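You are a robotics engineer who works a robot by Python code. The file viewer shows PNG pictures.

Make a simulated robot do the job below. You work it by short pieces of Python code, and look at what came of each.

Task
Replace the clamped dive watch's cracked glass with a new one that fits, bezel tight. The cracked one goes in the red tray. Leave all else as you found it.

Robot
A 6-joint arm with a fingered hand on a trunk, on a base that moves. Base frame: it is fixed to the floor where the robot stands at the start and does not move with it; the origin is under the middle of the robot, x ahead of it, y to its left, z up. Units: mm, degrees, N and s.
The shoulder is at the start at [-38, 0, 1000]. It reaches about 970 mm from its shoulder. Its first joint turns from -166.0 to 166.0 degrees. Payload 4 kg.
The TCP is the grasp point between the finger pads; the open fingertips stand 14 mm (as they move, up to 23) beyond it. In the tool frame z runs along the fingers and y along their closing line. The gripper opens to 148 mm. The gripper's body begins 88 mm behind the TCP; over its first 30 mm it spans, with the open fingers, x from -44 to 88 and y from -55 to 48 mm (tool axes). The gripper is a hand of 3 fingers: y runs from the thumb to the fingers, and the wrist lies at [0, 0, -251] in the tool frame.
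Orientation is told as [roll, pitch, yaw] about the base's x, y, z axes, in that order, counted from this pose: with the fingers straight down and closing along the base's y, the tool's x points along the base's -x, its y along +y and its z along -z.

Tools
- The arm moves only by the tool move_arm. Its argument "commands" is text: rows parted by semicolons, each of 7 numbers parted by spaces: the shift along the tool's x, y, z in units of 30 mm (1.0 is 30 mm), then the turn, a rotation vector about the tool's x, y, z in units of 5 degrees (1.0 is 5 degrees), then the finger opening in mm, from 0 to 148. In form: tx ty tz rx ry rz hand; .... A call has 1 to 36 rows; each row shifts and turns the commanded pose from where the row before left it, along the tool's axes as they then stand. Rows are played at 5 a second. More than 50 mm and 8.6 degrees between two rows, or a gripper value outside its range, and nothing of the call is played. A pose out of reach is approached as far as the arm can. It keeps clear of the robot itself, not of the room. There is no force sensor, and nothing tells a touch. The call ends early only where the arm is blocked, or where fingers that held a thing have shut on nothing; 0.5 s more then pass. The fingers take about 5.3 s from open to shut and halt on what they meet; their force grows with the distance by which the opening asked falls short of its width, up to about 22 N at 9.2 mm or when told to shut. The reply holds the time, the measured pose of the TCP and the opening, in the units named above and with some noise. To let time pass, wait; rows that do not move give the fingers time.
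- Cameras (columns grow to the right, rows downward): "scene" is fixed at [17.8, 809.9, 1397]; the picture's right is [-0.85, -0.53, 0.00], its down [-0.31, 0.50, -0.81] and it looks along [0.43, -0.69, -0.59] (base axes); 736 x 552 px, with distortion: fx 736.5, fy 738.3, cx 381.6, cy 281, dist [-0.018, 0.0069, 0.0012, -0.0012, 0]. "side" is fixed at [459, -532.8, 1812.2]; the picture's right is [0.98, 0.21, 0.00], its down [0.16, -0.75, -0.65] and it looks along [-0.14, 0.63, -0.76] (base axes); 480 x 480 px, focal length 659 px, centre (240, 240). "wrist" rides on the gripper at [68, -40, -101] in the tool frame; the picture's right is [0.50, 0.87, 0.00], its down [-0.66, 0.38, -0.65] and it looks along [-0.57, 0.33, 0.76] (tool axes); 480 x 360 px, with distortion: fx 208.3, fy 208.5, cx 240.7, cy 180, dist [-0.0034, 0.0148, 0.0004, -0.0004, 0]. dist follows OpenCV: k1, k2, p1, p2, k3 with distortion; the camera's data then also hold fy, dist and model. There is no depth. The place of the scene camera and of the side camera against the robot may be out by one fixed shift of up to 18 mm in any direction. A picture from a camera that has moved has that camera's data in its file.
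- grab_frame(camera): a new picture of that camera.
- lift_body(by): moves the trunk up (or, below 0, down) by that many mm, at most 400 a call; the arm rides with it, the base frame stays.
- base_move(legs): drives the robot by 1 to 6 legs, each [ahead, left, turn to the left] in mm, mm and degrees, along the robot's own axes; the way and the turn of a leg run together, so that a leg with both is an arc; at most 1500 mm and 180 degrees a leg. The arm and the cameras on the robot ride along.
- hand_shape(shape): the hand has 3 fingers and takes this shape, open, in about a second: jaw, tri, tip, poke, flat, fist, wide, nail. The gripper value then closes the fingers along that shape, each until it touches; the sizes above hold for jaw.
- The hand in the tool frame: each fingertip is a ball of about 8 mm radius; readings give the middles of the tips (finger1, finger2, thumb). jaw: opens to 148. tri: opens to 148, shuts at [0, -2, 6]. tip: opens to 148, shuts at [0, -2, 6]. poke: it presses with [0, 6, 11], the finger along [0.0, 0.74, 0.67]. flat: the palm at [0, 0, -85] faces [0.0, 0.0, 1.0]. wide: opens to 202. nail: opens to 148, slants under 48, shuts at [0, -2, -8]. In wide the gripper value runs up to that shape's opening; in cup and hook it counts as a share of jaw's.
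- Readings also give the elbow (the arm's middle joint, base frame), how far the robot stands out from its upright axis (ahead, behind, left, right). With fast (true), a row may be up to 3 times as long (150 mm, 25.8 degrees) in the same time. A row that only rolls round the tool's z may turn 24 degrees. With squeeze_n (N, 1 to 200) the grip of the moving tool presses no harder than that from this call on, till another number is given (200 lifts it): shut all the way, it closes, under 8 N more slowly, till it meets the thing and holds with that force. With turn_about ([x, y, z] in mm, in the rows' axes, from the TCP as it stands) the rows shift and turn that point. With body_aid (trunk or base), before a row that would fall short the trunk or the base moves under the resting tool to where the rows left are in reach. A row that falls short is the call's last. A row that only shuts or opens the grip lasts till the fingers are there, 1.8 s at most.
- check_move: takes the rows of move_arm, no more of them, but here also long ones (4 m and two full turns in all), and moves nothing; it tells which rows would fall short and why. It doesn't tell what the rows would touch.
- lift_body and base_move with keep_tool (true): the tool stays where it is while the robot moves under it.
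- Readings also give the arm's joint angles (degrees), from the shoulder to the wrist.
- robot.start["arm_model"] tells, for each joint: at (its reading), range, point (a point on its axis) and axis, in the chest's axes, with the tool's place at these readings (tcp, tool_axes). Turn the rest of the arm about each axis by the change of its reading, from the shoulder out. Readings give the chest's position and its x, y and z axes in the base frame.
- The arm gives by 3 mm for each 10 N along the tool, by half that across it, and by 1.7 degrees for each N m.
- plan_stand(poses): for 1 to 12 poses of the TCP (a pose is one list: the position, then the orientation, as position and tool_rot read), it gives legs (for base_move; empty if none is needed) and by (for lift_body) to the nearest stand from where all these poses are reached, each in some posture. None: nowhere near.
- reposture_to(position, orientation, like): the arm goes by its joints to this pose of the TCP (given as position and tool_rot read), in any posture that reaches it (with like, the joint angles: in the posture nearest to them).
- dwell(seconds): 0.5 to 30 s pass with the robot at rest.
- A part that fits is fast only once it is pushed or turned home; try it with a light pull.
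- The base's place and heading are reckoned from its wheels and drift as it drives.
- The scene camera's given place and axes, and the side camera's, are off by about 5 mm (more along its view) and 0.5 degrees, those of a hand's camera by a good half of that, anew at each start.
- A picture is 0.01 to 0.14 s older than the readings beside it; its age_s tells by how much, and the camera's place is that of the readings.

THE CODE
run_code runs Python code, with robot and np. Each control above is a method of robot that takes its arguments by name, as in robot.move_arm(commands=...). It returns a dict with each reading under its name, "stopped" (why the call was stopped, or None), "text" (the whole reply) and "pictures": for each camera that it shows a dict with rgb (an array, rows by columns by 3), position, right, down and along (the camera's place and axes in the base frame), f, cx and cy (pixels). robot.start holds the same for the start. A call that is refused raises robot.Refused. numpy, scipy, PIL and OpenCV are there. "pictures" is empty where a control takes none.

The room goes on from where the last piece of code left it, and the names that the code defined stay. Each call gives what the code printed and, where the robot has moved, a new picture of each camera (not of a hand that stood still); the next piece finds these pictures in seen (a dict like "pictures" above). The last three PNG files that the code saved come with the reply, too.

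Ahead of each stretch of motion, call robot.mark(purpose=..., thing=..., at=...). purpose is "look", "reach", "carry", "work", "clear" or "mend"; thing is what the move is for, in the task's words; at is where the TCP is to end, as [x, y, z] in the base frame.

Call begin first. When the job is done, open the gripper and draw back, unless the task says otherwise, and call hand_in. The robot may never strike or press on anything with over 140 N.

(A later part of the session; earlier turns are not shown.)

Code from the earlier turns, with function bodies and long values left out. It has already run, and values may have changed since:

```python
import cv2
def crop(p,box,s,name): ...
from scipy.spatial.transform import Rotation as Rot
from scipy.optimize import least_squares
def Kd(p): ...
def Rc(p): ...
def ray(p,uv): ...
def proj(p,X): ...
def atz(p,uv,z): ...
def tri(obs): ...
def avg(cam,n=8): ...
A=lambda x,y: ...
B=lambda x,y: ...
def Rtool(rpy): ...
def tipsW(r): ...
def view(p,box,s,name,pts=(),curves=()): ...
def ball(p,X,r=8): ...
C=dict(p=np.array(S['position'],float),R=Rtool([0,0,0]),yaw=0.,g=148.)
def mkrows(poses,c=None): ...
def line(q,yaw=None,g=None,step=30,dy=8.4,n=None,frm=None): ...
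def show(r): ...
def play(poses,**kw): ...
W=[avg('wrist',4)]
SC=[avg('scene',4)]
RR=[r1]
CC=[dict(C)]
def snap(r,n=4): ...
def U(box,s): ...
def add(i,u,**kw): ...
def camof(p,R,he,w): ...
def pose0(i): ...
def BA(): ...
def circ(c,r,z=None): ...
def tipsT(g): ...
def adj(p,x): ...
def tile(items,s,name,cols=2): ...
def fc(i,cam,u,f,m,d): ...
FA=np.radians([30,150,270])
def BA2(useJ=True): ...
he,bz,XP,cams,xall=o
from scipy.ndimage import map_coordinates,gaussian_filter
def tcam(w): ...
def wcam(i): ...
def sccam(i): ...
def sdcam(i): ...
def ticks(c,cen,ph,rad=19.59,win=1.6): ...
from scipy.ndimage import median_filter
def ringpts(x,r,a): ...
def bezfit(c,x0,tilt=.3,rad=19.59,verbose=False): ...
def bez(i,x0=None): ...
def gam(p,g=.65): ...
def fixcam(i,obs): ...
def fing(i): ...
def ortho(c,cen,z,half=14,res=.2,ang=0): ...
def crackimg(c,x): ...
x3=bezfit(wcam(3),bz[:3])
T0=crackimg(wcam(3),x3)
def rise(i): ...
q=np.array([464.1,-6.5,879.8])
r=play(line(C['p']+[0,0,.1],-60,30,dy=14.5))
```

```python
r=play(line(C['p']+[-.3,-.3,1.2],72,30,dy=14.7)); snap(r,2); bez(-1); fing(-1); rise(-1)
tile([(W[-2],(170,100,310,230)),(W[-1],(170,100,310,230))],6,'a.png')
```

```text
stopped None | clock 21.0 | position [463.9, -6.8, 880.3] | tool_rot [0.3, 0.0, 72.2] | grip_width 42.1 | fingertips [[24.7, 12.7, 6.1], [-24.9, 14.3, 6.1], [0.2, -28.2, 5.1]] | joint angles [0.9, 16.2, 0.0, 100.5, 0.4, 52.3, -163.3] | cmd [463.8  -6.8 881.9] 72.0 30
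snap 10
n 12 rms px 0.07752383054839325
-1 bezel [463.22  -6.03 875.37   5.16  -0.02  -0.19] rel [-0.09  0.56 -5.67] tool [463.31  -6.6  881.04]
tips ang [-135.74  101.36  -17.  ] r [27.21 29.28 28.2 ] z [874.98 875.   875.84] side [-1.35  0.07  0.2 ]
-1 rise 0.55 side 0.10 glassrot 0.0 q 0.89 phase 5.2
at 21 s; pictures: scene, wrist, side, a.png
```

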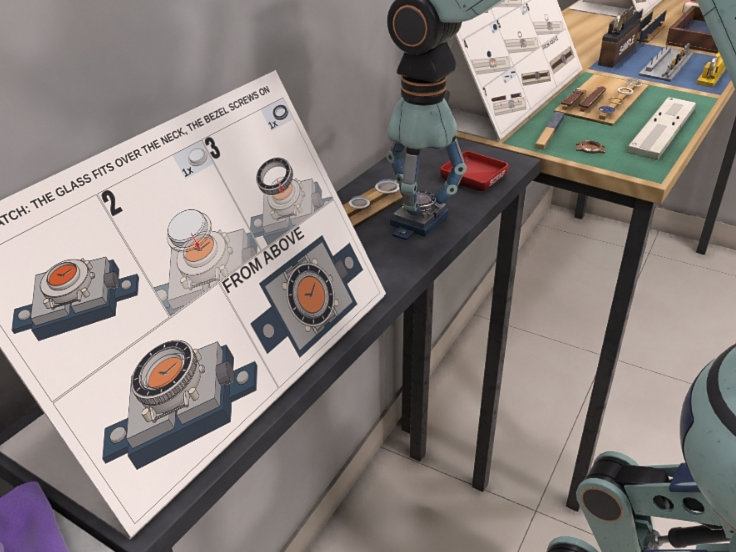

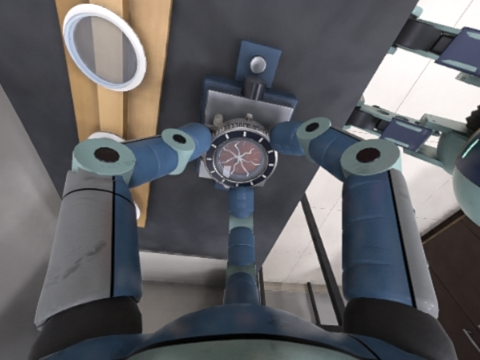

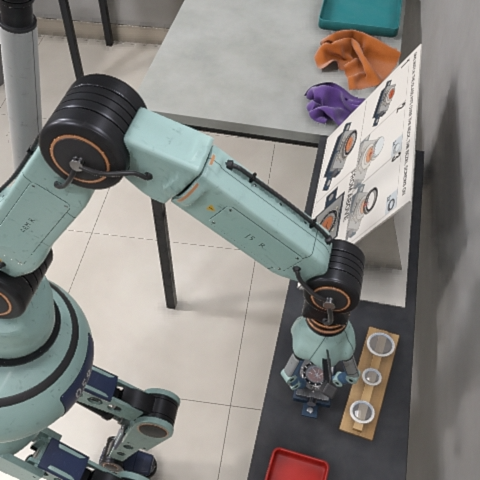

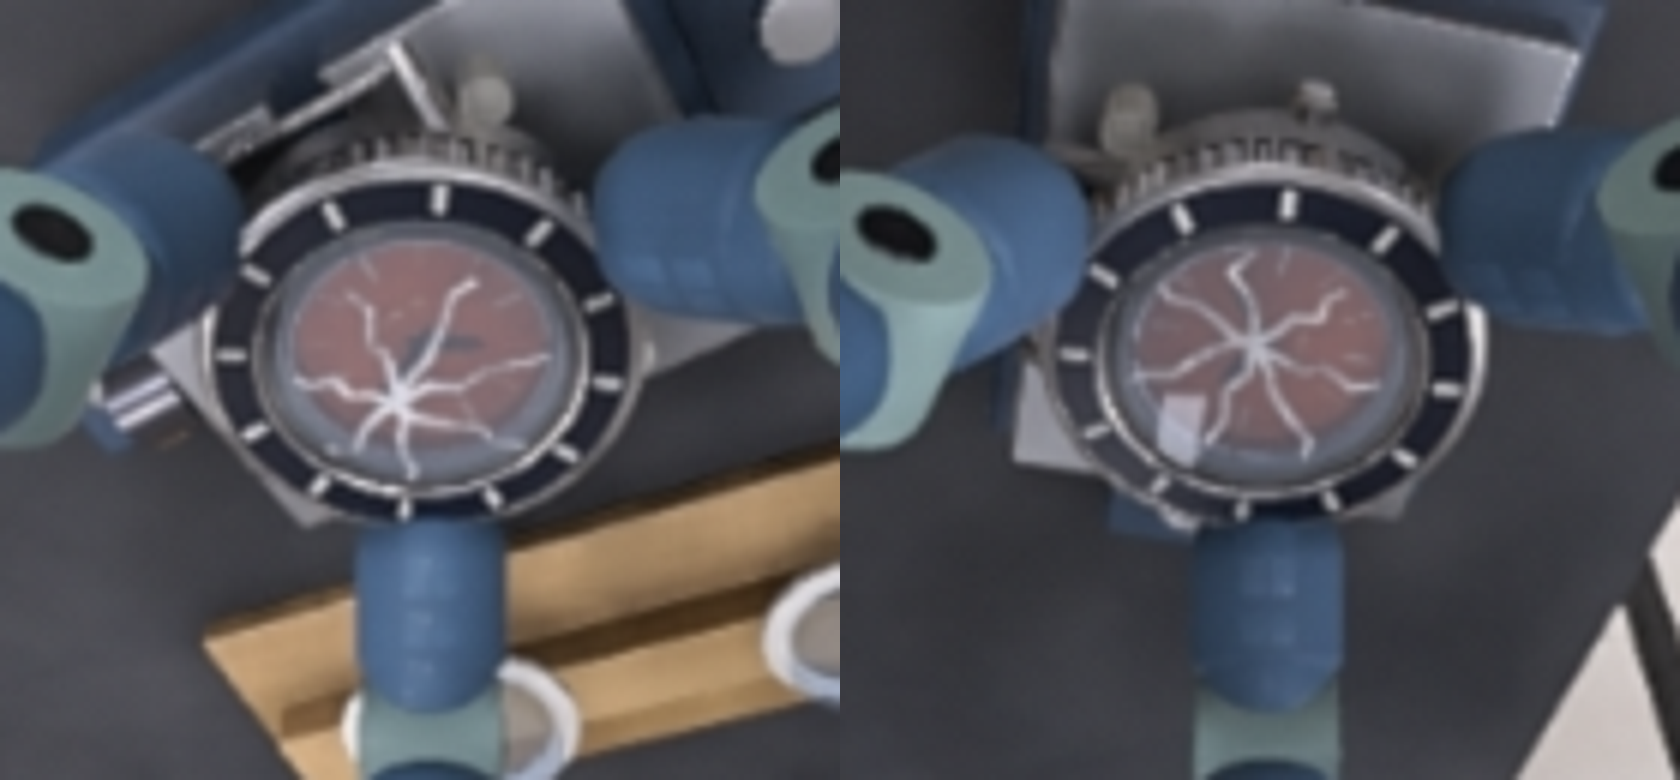

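```python
r=play(line(C['p']+[0,0,2.6],78,30,n=2)); snap(r,2); bez(-1); fing(-1); rise(-1)
tile([(W[-2],(170,100,310,230)),(W[-1],(170,100,310,230))],6,'a.png')
```

```text
stopped None | clock 21.8 | position [464.1, -5.6, 882.8] | tool_rot [-0.2, -0.2, 77.9] | grip_width 41.5 | fingertips [[24.7, 12.7, 6.1], [-23.7, 15.6, 5.7], [-0.3, -28.4, 5.9]] | joint angles [0.8, 15.7, 0.0, 100.8, 0.3, 51.9, -168.9] | cmd [463.8  -6.8 884.5] 78.0 30
snap 11
n 12 rms px 0.10012615917447025
-1 bezel [463.13  -6.32 875.84  10.89   0.08  -0.24] rel [-0.26  0.3  -7.31] tool [463.38  -6.62 883.15]
tips ang [-129.61  110.28  -10.22] r [27.13 28.82 28.58] z [876.97 877.47 877.3 ] side [-1.35 -1.66 -0.3 ]
-1 rise 0.66 side 0.11 glassrot 0.1 q 0.92 phase 10.9
at 22 s; pictures: scene, wrist, side, a.png
```

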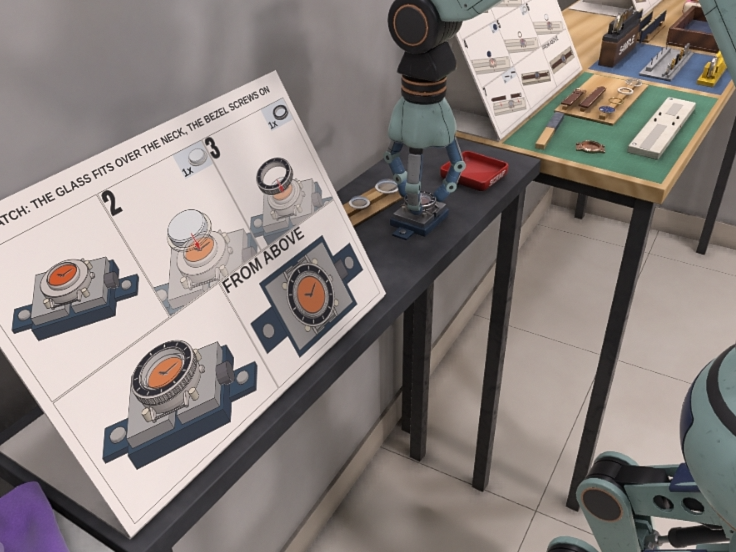

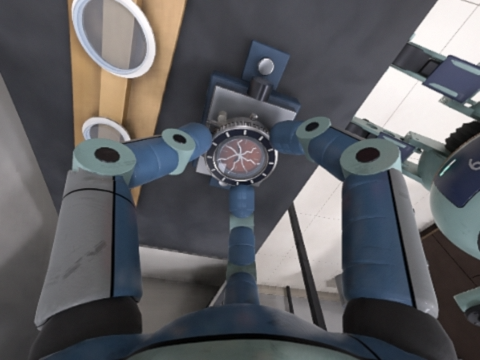

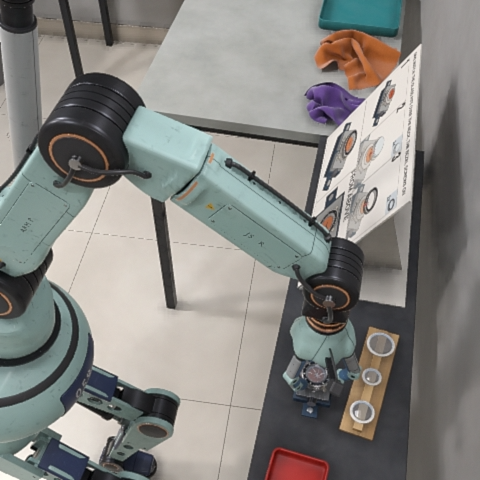

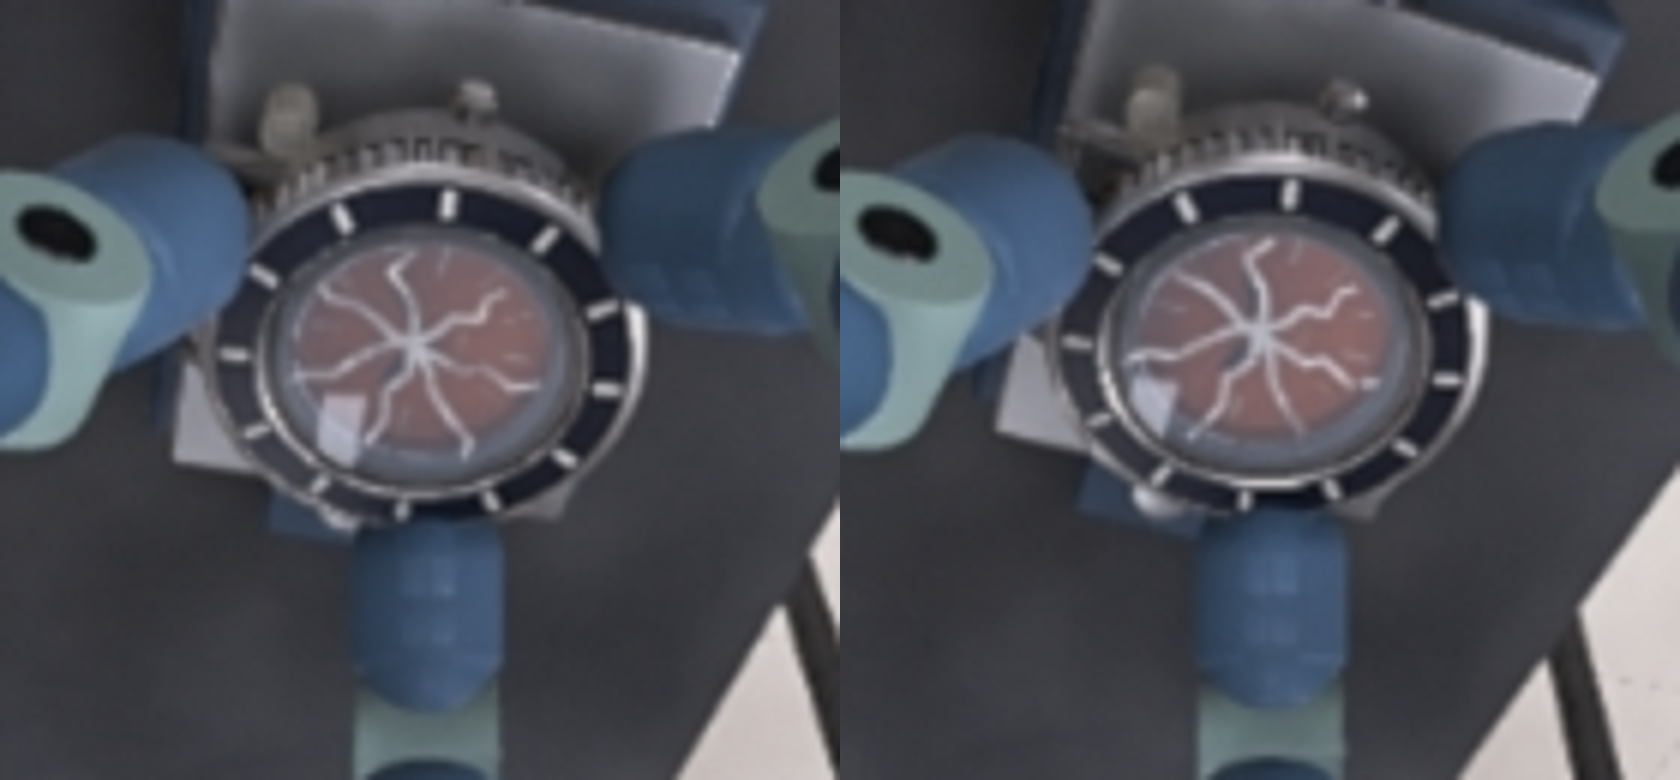

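```python
q=np.array([463.6,-7.0,881.2])
robot.mark(purpose='work',thing='bezel: regrip for the next unscrewing stroke',at=list(q))
ps=[(C['p'],78,58)]; ps+=line(C['p'],-250,58,dy=23.5,frm=ps[-1]); ps+=[(q,-255,54),(q,-255,30)]
r=play(ps); snap(r,2); bez(-1); fing(-1); rise(-1)
robot.mark(purpose='work',thing='bezel: unscrew',at=[463.1,-7.2,883])
r=play(line(q+[0,0,1.6],-155,30,dy=14.5)); snap(r,2); bez(-1); fing(-1); rise(-1)
tile([(W[-2],(170,100,310,230)),(W[-1],(170,100,310,230))],6,'a.png')
```

```text
stopped None | clock 28.0 | position [463.7, -6.5, 882.3] | tool_rot [0.0, 0.0, 105.1] | grip_width 44.3 | fingertips [[24.3, 14.5, 5.5], [-24.7, 14.4, 5.0], [0.4, -28.8, 4.6]] | joint angles [0.8, 15.9, 0.0, 100.7, 0.2, 52.0, 164.0] | cmd [463.6  -7.  881.2] -255 30
snap 12
n 12 rms px 0.07977827893627265
-1 bezel [462.82  -6.38 876.05  10.75   0.36  -0.3 ] rel [ 0.06  0.25 -6.32] tool [462.76  -6.63 882.36]
tips ang [-106.78  134.95   15.52] r [27.84 29.24 28.62] z [876.86 877.37 877.76] side [ 0.41 -0.12  0.4 ]
-1 rise 0.63 side 0.06 glassrot 0.3 q 0.95 phase 10.8
stopped None | clock 29.7 | position [464.7, -6.3, 883.5] | tool_rot [0.4, 0.3, -155.0] | grip_width 43.8 | fingertips [[24.3, 14.5, 5.5], [-24.7, 14.4, 5.0], [0.4, -28.8, 4.6]] | joint angles [0.8, 15.8, 0.0, 100.9, 0.1, 51.7, 64.2] | cmd [463.6  -7.  882.8] -155.0 30
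snap 13
n 12 rms px 0.1677582167592374
-1 bezel [463.36  -6.22 877.25  -9.87   0.53   0.33] rel [-0.09  0.11 -6.43] tool [463.46  -6.33 883.68]
tips ang [  -4.06 -125.16  112.82] r [28.6  27.67 29.44] z [878.31 878.66 878.97] side [ 0.41 -0.12  0.4 ]
-1 rise 0.73 side -0.20 glassrot 0.8 q 0.89 phase -9.8
at 30 s; pictures: scene, wrist, side, a.png
```

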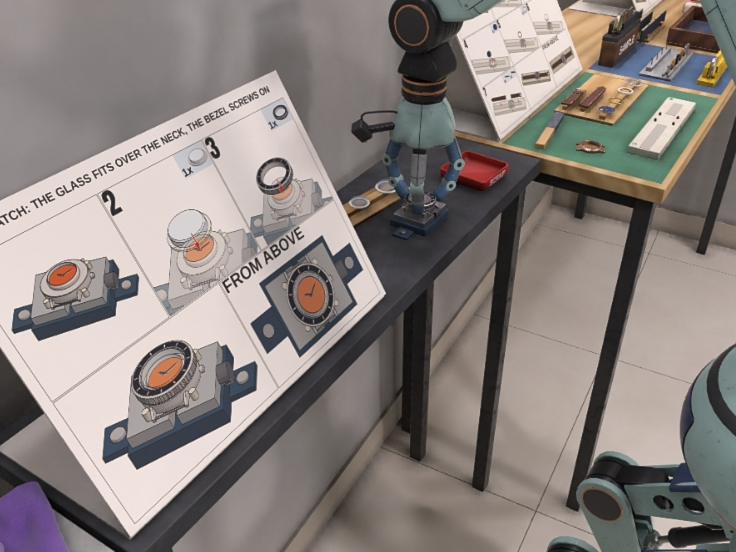

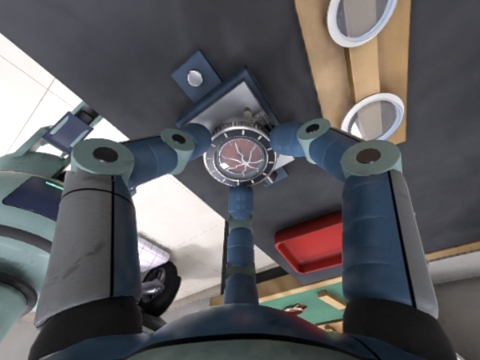

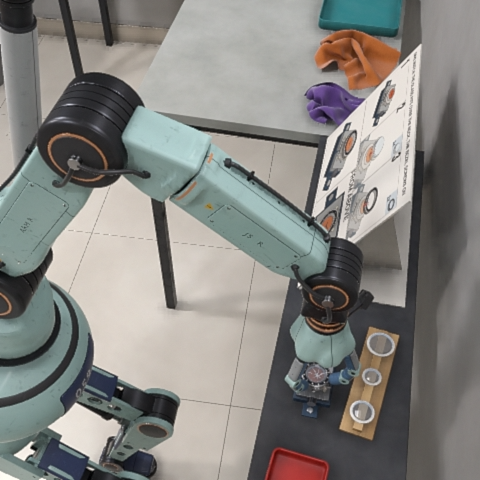

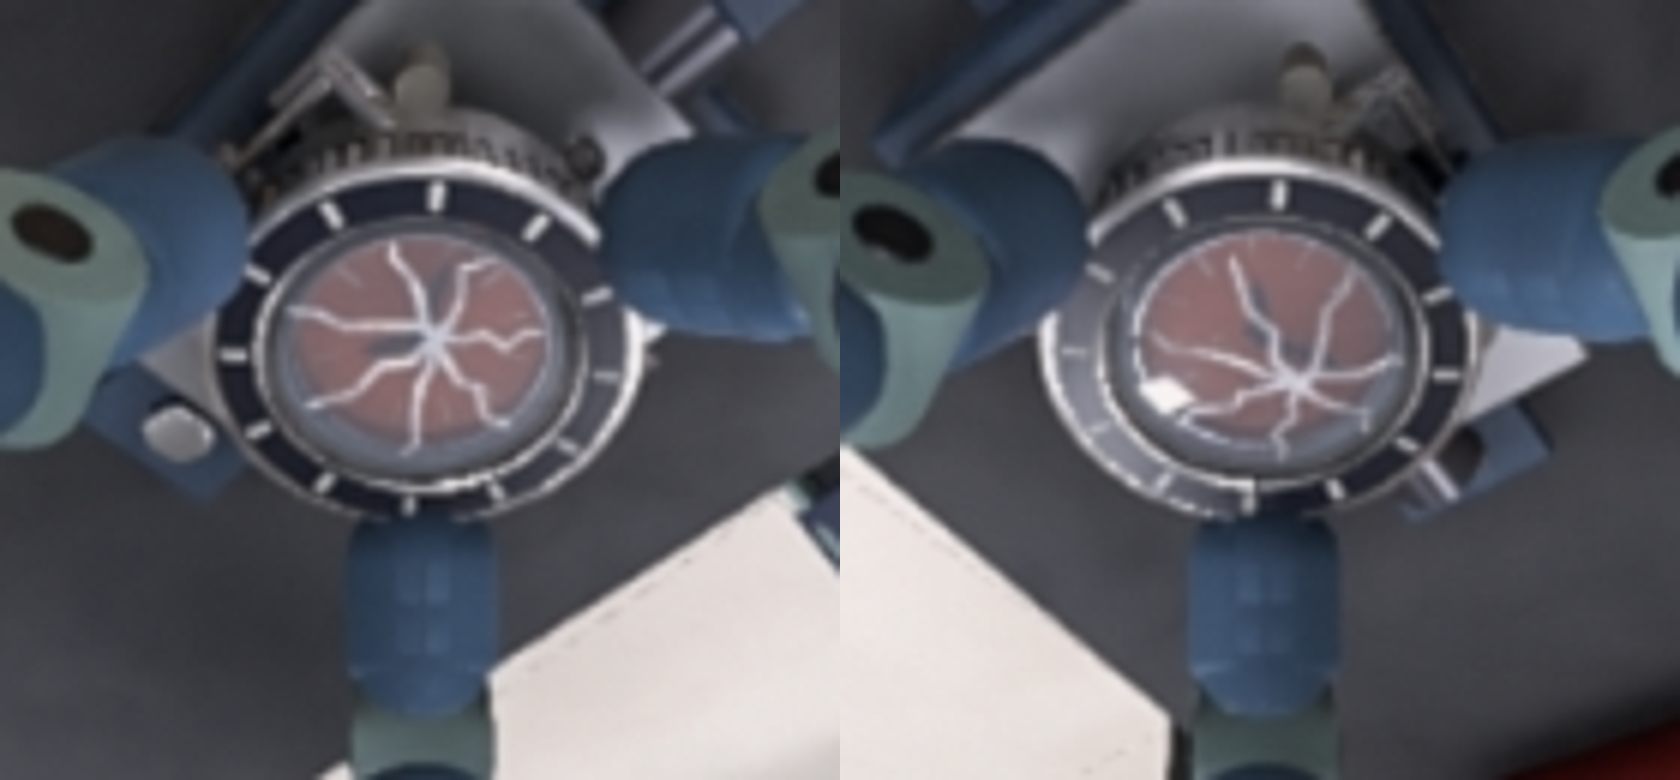

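```python
XP['bmp']=XP['bmm']+XP['bpp']-XP['bpm']
EDG=[(XP[a],XP[b]) for a,b in [('pmm','ppm'),('ppm','ppp'),('ppp','pmp'),('pmp','pmm'),('bmm','bpm'),('bpm','bpp'),('bpp','bmp'),('bmp','bmm')]]
def handmask(i):
    c=tcam(W[i]); m=np.zeros((360,480),np.uint8); m[295:]=1
    for k,t in enumerate(np.array(RR[i]['fingertips'])):
        e=np.array([np.cos(FA[k]),np.sin(FA[k]),0]); r=t@e
        pts=[t,t+e*(15 if k<2 else 9)+[0,0,-18],e*(50+.32*r)+[0,0,-43],e*35+[0,0,-88]]
        for a,b in zip(pts,pts[1:]):
            for s in np.linspace(0,1,8):
                cv2.fillConvexPoly(m,np.clip(proj(c,ball(c,a+(b-a)*s,12)),-2000,2000).astype(np.int32),1)
    return m
def edgepts(g,c,X,T,mask,rng=3,sign=1,thr=8):
    u=proj(c,X); t=proj(c,X+T*.1)-u; t/=np.linalg.norm(t,axis=1)[:,None]; n=np.c_[t[:,1],-t[:,0]]
    ok=(u[:,0]>5)&(u[:,0]<g.shape[1]-5)&(u[:,1]>5)&(u[:,1]<g.shape[0]-5)&((X-c['position'])@c['along']>20)
    s=np.arange(-rng,rng+.01,.1); Q=u[:,None]+n[:,None]*s[None,:,None]
    I=map_coordinates(g,[Q[...,1],Q[...,0]],order=3,mode='nearest'); D=np.gradient(I,axis=1)*10; D=np.abs(D) if sign==0 else D*sign
    j=D.argmax(1); ok&=(D.max(1)>thr)&(j>1)&(j<len(s)-2)
    if mask is not None: ok&=map_coordinates(mask,[u[:,1],u[:,0]],order=0,mode='nearest')==0
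    return X[ok],(u+n*s[j][:,None])[ok],n[ok]
PO={}
def pose(i,verbose=False):
    i%=len(W)
    if i in PO and not verbose: return PO[i]
    p,R=pose0(i); g=gaussian_filter(W[i]['rgb'][...,0].astype(float),.6); m=handmask(i); x=np.zeros(6)
    X=np.vstack([a+(b-a)*np.linspace(.04,.96,int(np.linalg.norm(b-a)/2))[:,None] for a,b in EDG]); T=np.vstack([np.tile((b-a)/np.linalg.norm(b-a),(int(np.linalg.norm(b-a)/2),1)) for a,b in EDG])
    cm=lambda x:camof(p+x[:3],Rot.from_rotvec(x[3:],degrees=True).as_matrix()@R,he,W[i])
    for rng in(3,1.5):
        Y,u,n=edgepts(g,cm(x),X,T,m,rng)
        s=least_squares(lambda x:np.r_[((proj(cm(x),Y)-u)*n).sum(1)/.5,x/[.6,.6,.6,.15,.15,.2]],x,loss='soft_l1');x=s.x
    PO[i]=(p+x[:3],Rot.from_rotvec(x[3:],degrees=True).as_matrix()@R)
    if verbose: print(i,'n',len(Y),'rms %.2f'%(np.sqrt(np.mean(s.fun[:-6]**2))*.5),'pose',PO[i][0],'-cmd',PO[i][0]-CC[i]['p'],'rot',Rot.from_matrix(PO[i][1]@CC[i]['R'].T).as_rotvec(degrees=True),end=' ')
    return PO[i]
def wcam(i): return camof(*pose(i),he,W[i])
def onaxis(c,x,ax=(463.13,-7.16)):
    v=x[:3]-c['position']; t=(np.array(ax)-c['position'][:2])@v[:2]/(v[:2]@v[:2]); return c['position']+t*v
for i in range(1,14):
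    pose(i,True); c=wcam(i); x=bezfit(c,bz[:3]); print('bez',x[:4],onaxis(c,x))
```

```text
1 n 169 rms 0.25 pose [451.35   6.29 925.25] -cmd [-0.65 -1.71  0.25] rot [ 0.24  0.12 -0.11] bez [463.22  -7.47 874.71   0.06] [463.32  -7.4  874.97]
2 n 224 rms 0.33 pose [462.06  -5.84 900.37] -cmd [-0.94 -0.84  0.37] rot [-0.07  0.14 -0.1 ] bez [463.16  -7.12 874.25   0.04] [463.17  -7.12 874.27]
3 n 164 rms 0.32 pose [463.01  -7.08 880.33] -cmd [-0.99 -0.58  0.83] rot [-0.26  0.31  0.03] bez [463.18  -7.14 874.52  -0.07] [463.16  -7.12 874.49]
4 n 158 rms 0.36 pose [463.27  -7.11 878.82] -cmd [-0.83 -0.61  0.82] rot [-0.15  0.52  0.  ] bez [463.21  -7.19 874.93  -0.05] [463.16  -7.13 874.83]
5 n 153 rms 0.27 pose [463.73  -4.03 878.77] -cmd [-0.37  2.47  0.62] rot [ 0.85 -0.4  -0.55] bez [463.23  -7.63 875.54 -14.27] [463.14  -7.63 875.41]
6 n 123 rms 0.35 pose [461.3   -6.55 878.63] -cmd [-2.8  -0.05  0.43] rot [ 0.44 -0.24 -0.16] bez [462.89  -7.87 874.47  13.56] [463.27  -7.78 875.02]
7 n 135 rms 0.36 pose [463.05  -7.93 879.49] -cmd [-1.05 -1.43 -0.31] rot [ 0.62 -0.41  0.02] bez [462.75  -7.88 874.48   6.39] [463.25  -7.78 875.21]
8 n 125 rms 0.30 pose [463.44  -7.84 880.03] -cmd [-0.66 -1.34 -0.57] rot [-0.04 -0.06  0.08] bez [463.15  -7.58 874.7   13.87] [463.35  -7.34 875.13]
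9 n 168 rms 0.33 pose [464.    -7.27 879.81] -cmd [-0.1  -0.77 -0.89] rot [ 0.21 -0.23 -0.06] bez [463.53  -7.35 874.9   -5.46] [463.15  -7.13 875.52]
10 n 166 rms 0.37 pose [463.57  -7.31 880.54] -cmd [-0.23 -0.51 -1.36] rot [-0.15  0.52  0.16] bez [463.44  -6.74 874.81   5.19] [463.51  -7.07 875.29]
11 n 144 rms 0.32 pose [463.62  -7.17 882.24] -cmd [-0.18 -0.37 -2.26] rot [-0.11 -0.1   0.06] bez [463.34  -6.85 874.87  11.07] [463.41  -7.07 875.19]
12 n 165 rms 0.28 pose [463.28  -7.48 881.93] -cmd [-0.32 -0.48  0.73] rot [-0.22  0.2   0.21] bez [463.32  -7.26 875.62  10.94] [463.17  -7.12 875.33]
13 n 130 rms 0.35 pose [463.43  -7.34 882.67] -cmd [-0.17 -0.34 -0.13] rot [-0.02 -0.2   0.02] bez [463.29  -7.29 876.11  -9.75] [463.3   -7.28 876.13]
at 30 s; pictures: none, as the robot has not moved
```

```python
def st(i=-1):
    pose(i,True); c=wcam(i); x=bezfit(c,np.r_[pose(i)[0][:2],pose(i)[0][2]-6],tilt=3); print('\nbez',x,onaxis(c,x),'rel',x[:3]-pose(i)[0])
    try: rise(i)
    except Exception as e: print('no rise',str(e)[:50])
    return x
r=play(line(C['p']+[0,0,1.3],-40,30,dy=14.5)); snap(r,2); st(); fing(-1)
tile([(W[-2],(170,100,310,230)),(W[-1],(170,100,310,230))],6,'a.png')
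```

```text
stopped None | clock 31.7 | position [463.1, -6.7, 884.1] | tool_rot [0.2, 0.1, -39.7] | grip_width 43.6 | fingertips [[25.1, 13.9, 6.6], [-24.7, 14.4, 5.0], [0.4, -28.8, 4.6]] | joint angles [0.9, 15.9, 0.0, 100.5, 0.4, 52.3, -51.3] | cmd [463.6  -7.  884.1] -40.0 30
snap 14
14 n 189 rms 0.32 pose [463.39  -7.42 883.09] -cmd [-0.21 -0.42 -1.01] rot [ 0.28 -0.07  0.38] 
bez [463.63  -7.39 875.59 -14.29  -0.26  -0.02] [463.11  -7.3  876.34] rel [ 0.24  0.03 -7.5 ]
-1 rise 0.75 side 0.06 glassrot 0.5 q 0.93 phase -14.3
tips ang [ 110.96   -8.86 -131.24] r [29.08 28.48 28.54] z [877.23 878.78 879.11] side [-0.51 -0.12  0.4 ]
at 32 s; pictures: scene, wrist, side, a.png
```

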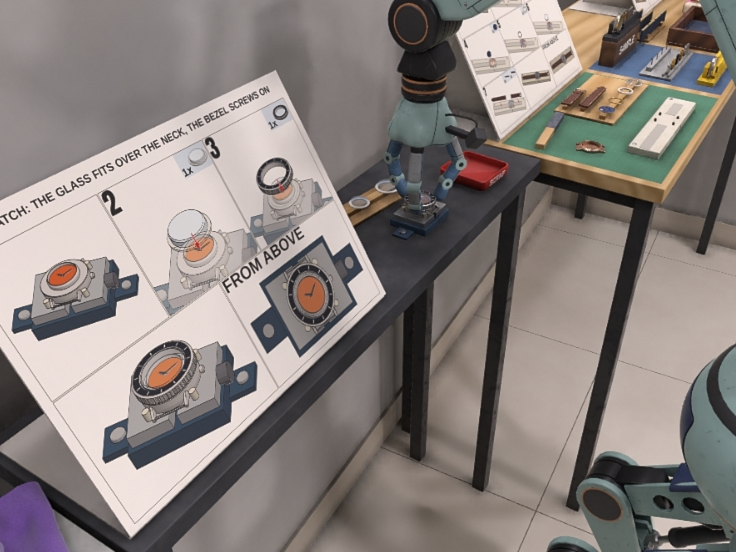

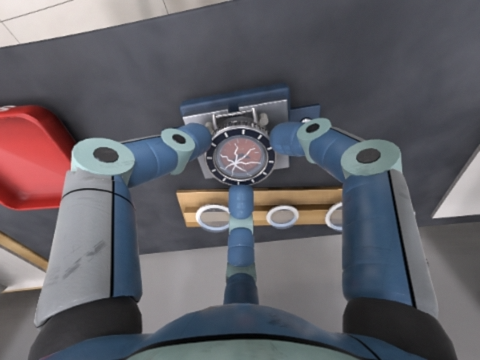

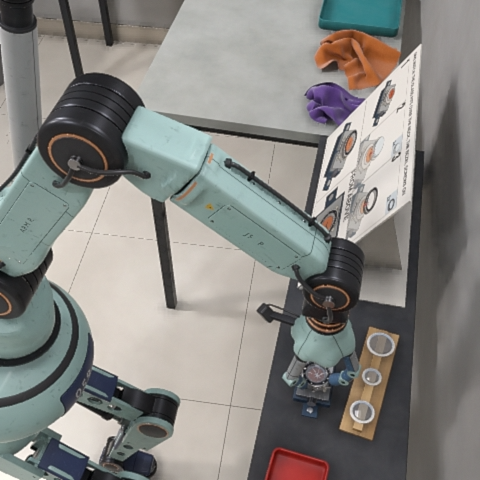

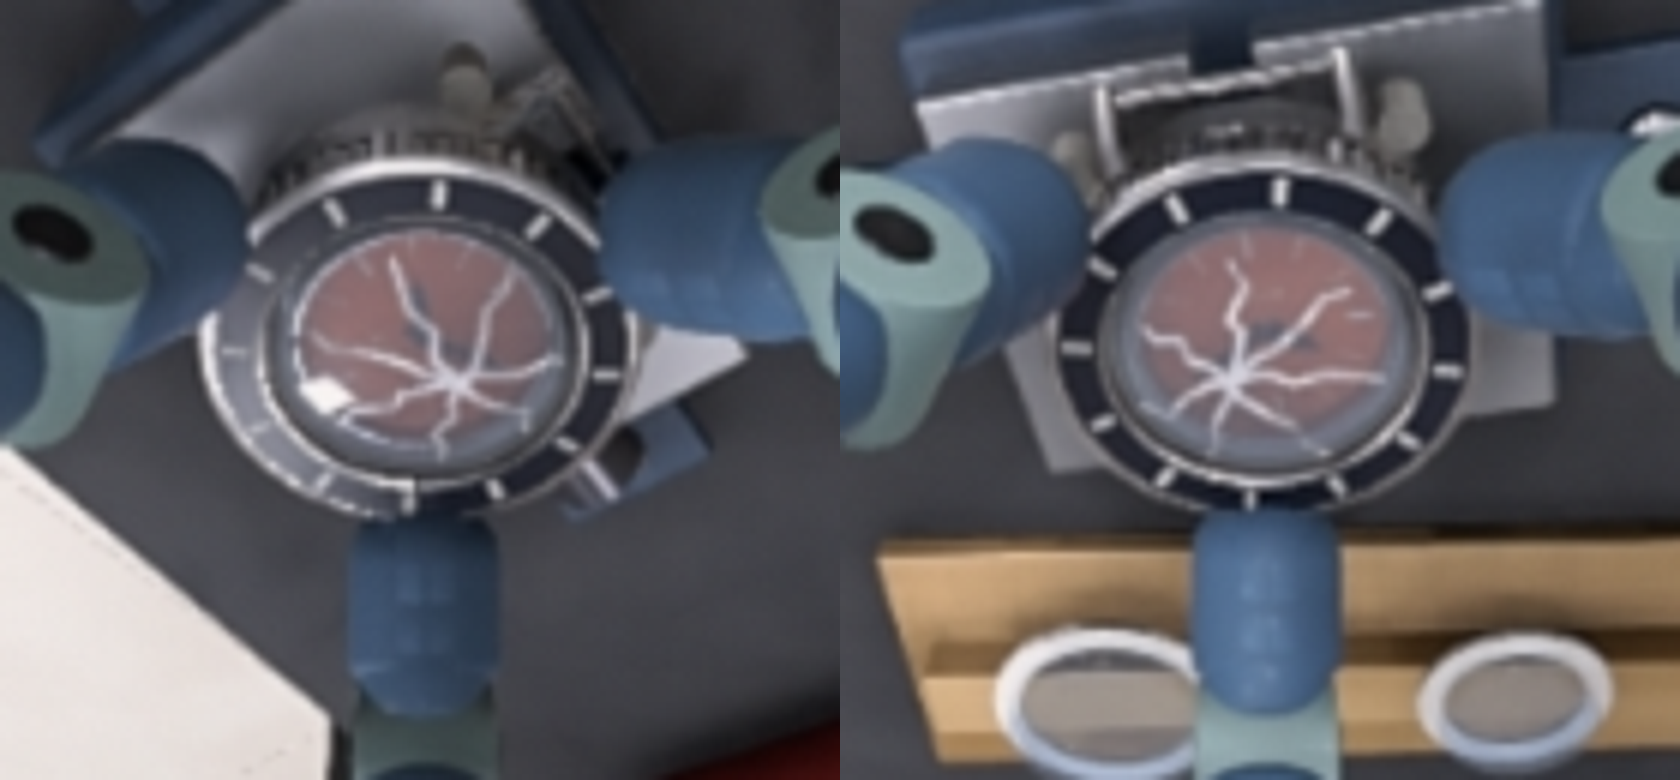

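```python
r=play(line(C['p']+[0,0,.7],78,30,dy=14.8)); snap(r,2); st(); fing(-1)
tile([(W[11],(170,100,310,230)),(W[-1],(170,100,310,230))],6,'a.png')
```

```text
stopped None | clock 33.7 | position [463.9, -7.3, 885.2] | tool_rot [0.0, 0.1, 78.2] | grip_width 44.0 | fingertips [[24.2, 14.1, 5.0], [-24.7, 14.4, 5.0], [0.5, -28.2, 5.3]] | joint angles [0.8, 15.7, 0.0, 100.5, 0.1, 52.5, -169.0] | cmd [463.6  -7.  884.8] 78.0 30
snap 15
15 n 145 rms 0.30 pose [463.31  -7.39 884.6 ] -cmd [-0.29 -0.39 -0.2 ] rot [-0.21  0.09  0.4 ] 
bez [463.26  -6.75 875.42 -17.43   0.11  -0.17] [463.37  -7.08 875.93] rel [-0.05  0.64 -9.18]
-1 rise 1.38 side 0.11 glassrot 0.5 q 0.90 phase 12.6
tips ang [-132.45  108.88  -13.08] r [28.21 28.64 27.96] z [879.92 879.89 879.58] side [ 0.11 -0.12  0.5 ]
at 34 s; pictures: scene, wrist, side, a.png
```

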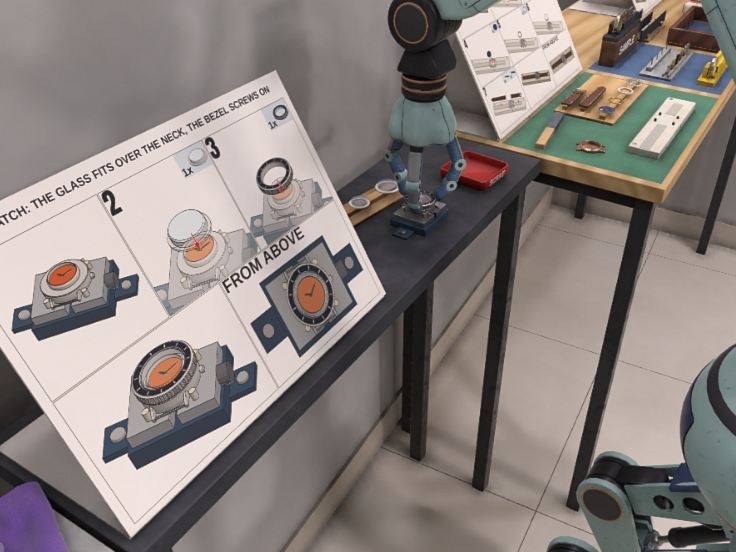

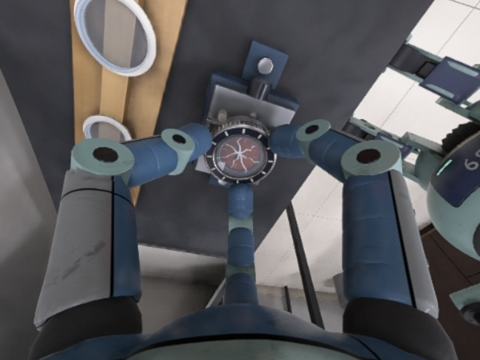

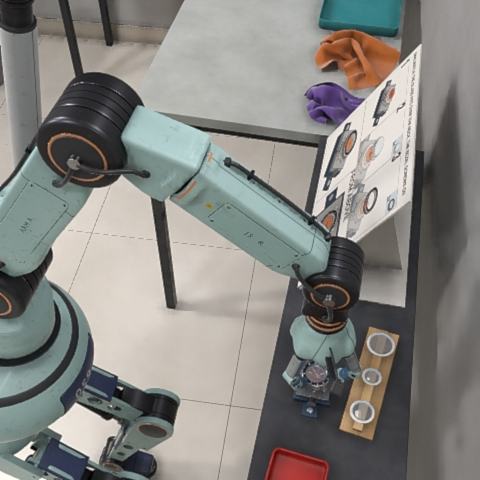

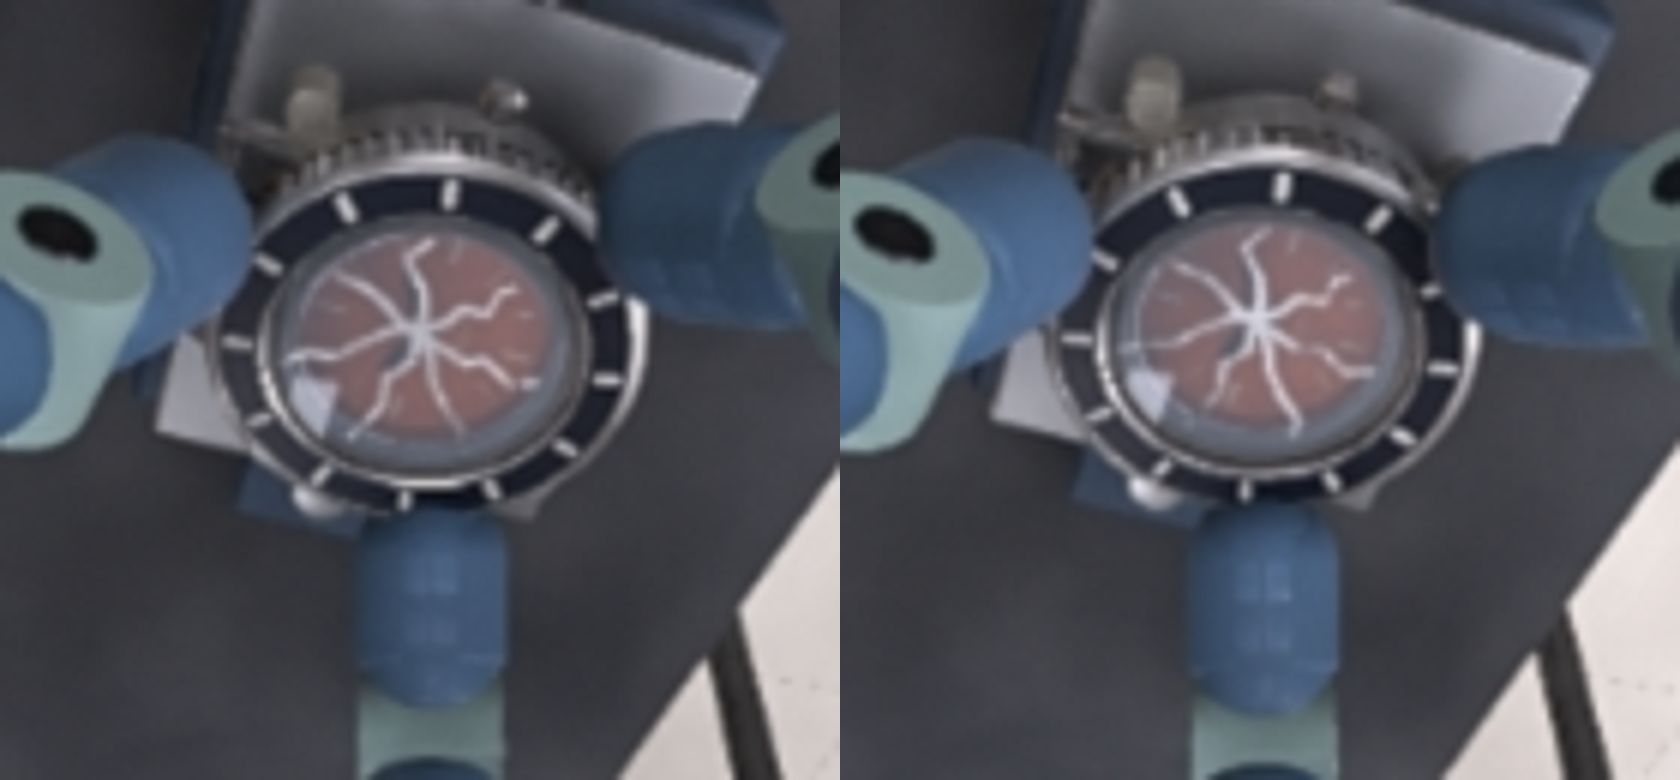

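```python
q=np.array([463.5,-6.9,882.0])
robot.mark(purpose='work',thing='bezel: regrip for the next unscrewing stroke',at=list(q))
ps=[(C['p'],78,58)]; ps+=line(C['p'],-250,58,dy=23.5,frm=ps[-1]); ps+=[(q,-255,54),(q,-255,30)]
r=play(ps); snap(r,2); st()
robot.mark(purpose='work',thing='bezel: unscrew',at=[463.1,-7.2,884])
r=play(line(q+[0,0,2.6],-125,30,dy=14.5)); snap(r,2); st(); fing(-1)
tile([(W[-2],(170,100,310,230)),(W[-1],(170,100,310,230))],6,'a.png')
```

```text
stopped None | clock 39.1 | position [463.7, -7.0, 882.0] | tool_rot [-0.1, 0.0, 105.3] | grip_width 43.7 | fingertips [[24.2, 14.1, 5.0], [-24.7, 14.4, 5.0], [0.8, -28.0, 6.0]] | joint angles [0.8, 15.8, 0.0, 100.8, 0.3, 51.9, 163.8] | cmd [463.5  -6.9 882. ] -255 30
snap 16
16 n 171 rms 0.32 pose [463.43  -6.98 882.37] -cmd [-0.07 -0.08  0.37] rot [-0.13 -0.03  0.4 ] 
bez [463.17  -7.06 875.84  12.54   0.16   0.12] [463.2   -7.09 875.9 ] rel [-0.27 -0.08 -6.53]
-1 rise 1.26 side 0.05 glassrot 0.5 q 0.91 phase 12.5
stopped None | clock 41.3 | position [464.5, -7.7, 884.7] | tool_rot [0.1, 0.2, -124.8] | grip_width 43.6 | fingertips [[24.2, 14.1, 5.0], [-24.7, 14.4, 5.0], [0.1, -28.1, 5.5]] | joint angles [0.9, 15.7, 0.0, 100.7, 0.3, 52.1, 33.8] | cmd [463.5  -6.9 884.6] -125.0 30
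snap 17
17 n 160 rms 0.26 pose [463.37  -7.75 884.51] -cmd [-0.13 -0.85 -0.09] rot [ 0.04 -0.1   0.25] 
bez [463.31  -7.87 877.97  -7.53  -0.35  -0.25] [463.36  -7.18 878.94] rel [-0.07 -0.12 -6.54]
-1 rise 3.16 side -0.23 glassrot 0.0 q 0.73 phase -7.6
tips ang [ 24.08 -93.56 144.43] r [28.46 28.7  27.55] z [880.09 879.99 879.48] side [ 0.11 -0.12  0.1 ]
at 41 s; pictures: scene, wrist, side, a.png
```

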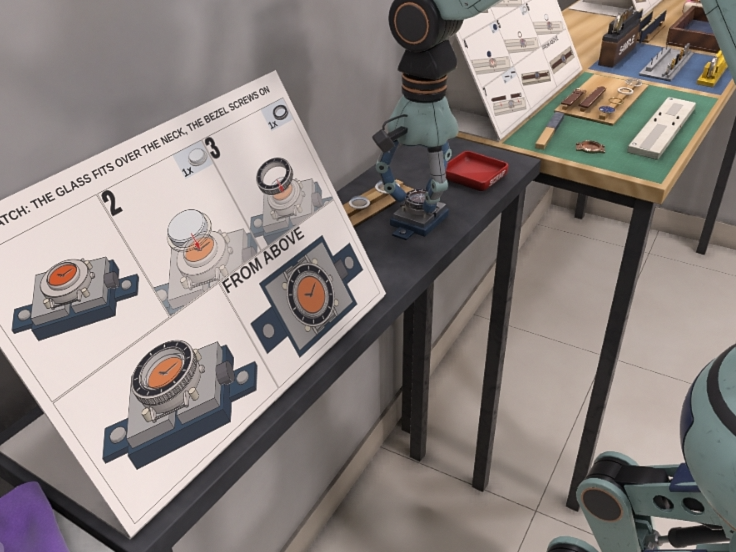

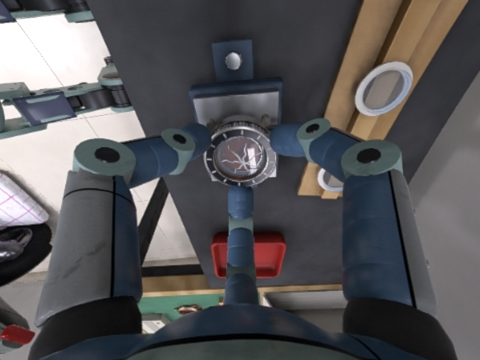

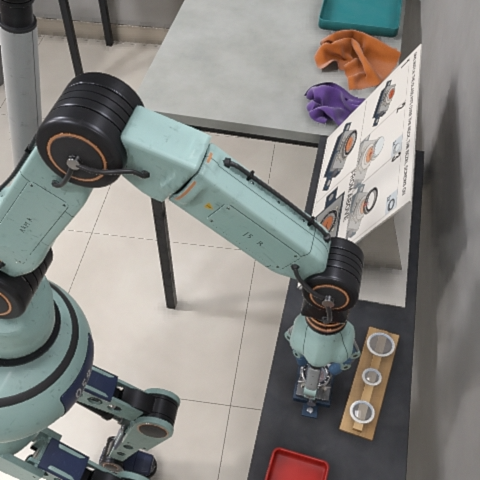

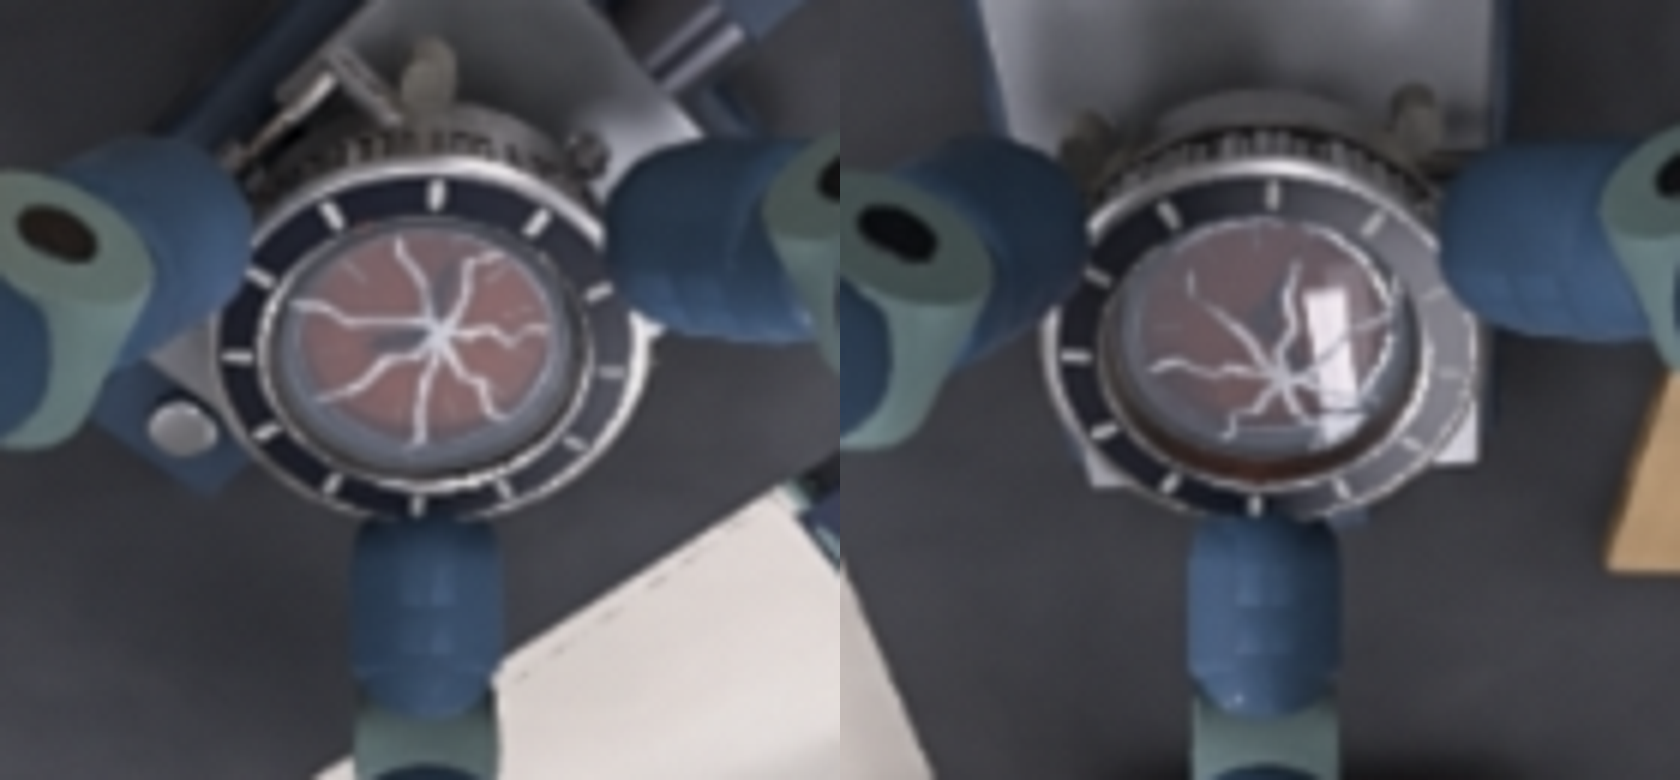

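```python
PK=np.array([478.,90.,854.])
robot.mark(purpose='carry',thing='bezel: set aside on the shelf',at=list(PK))
r=play(line(C['p']+[0,0,6],n=2)+line(C['p']+[0,0,20],n=2,frm=(C['p']+[0,0,6],C['yaw'],30))); snap(r,4); st()
view(gam(W[-1],.8),(170,80,310,210),9,'a.png'); view(gam(SC[-1],.8),(370,160,470,245),12,'b.png')
```

```text
stopped None | clock 42.5 | position [465.6, -7.0, 905.6] | tool_rot [0.1, 0.1, -125.2] | grip_width 43.6 | fingertips [[24.2, 14.1, 5.0], [-25.3, 12.8, 5.2], [0.1, -28.1, 5.5]] | joint angles [0.9, 14.2, 0.0, 99.1, 0.3, 55.2, 34.1] | cmd [463.5  -6.9 904.6] -125.0 30
snap 18
18 n 182 rms 0.31 pose [464.67  -7.81 906.36] -cmd [ 1.17 -0.91  1.76] rot [ 0.22 -0.03  0.01] 
bez [464.31  -8.   899.97  -8.74   0.2   -0.53] [464.37  -7.27 901.01] rel [-0.36 -0.2  -6.39]
-1 rise -0.06 side -6.04 glassrot -0.6 q 0.21 phase -9.3
at 42 s; pictures: scene, wrist, side, a.png, b.png
```

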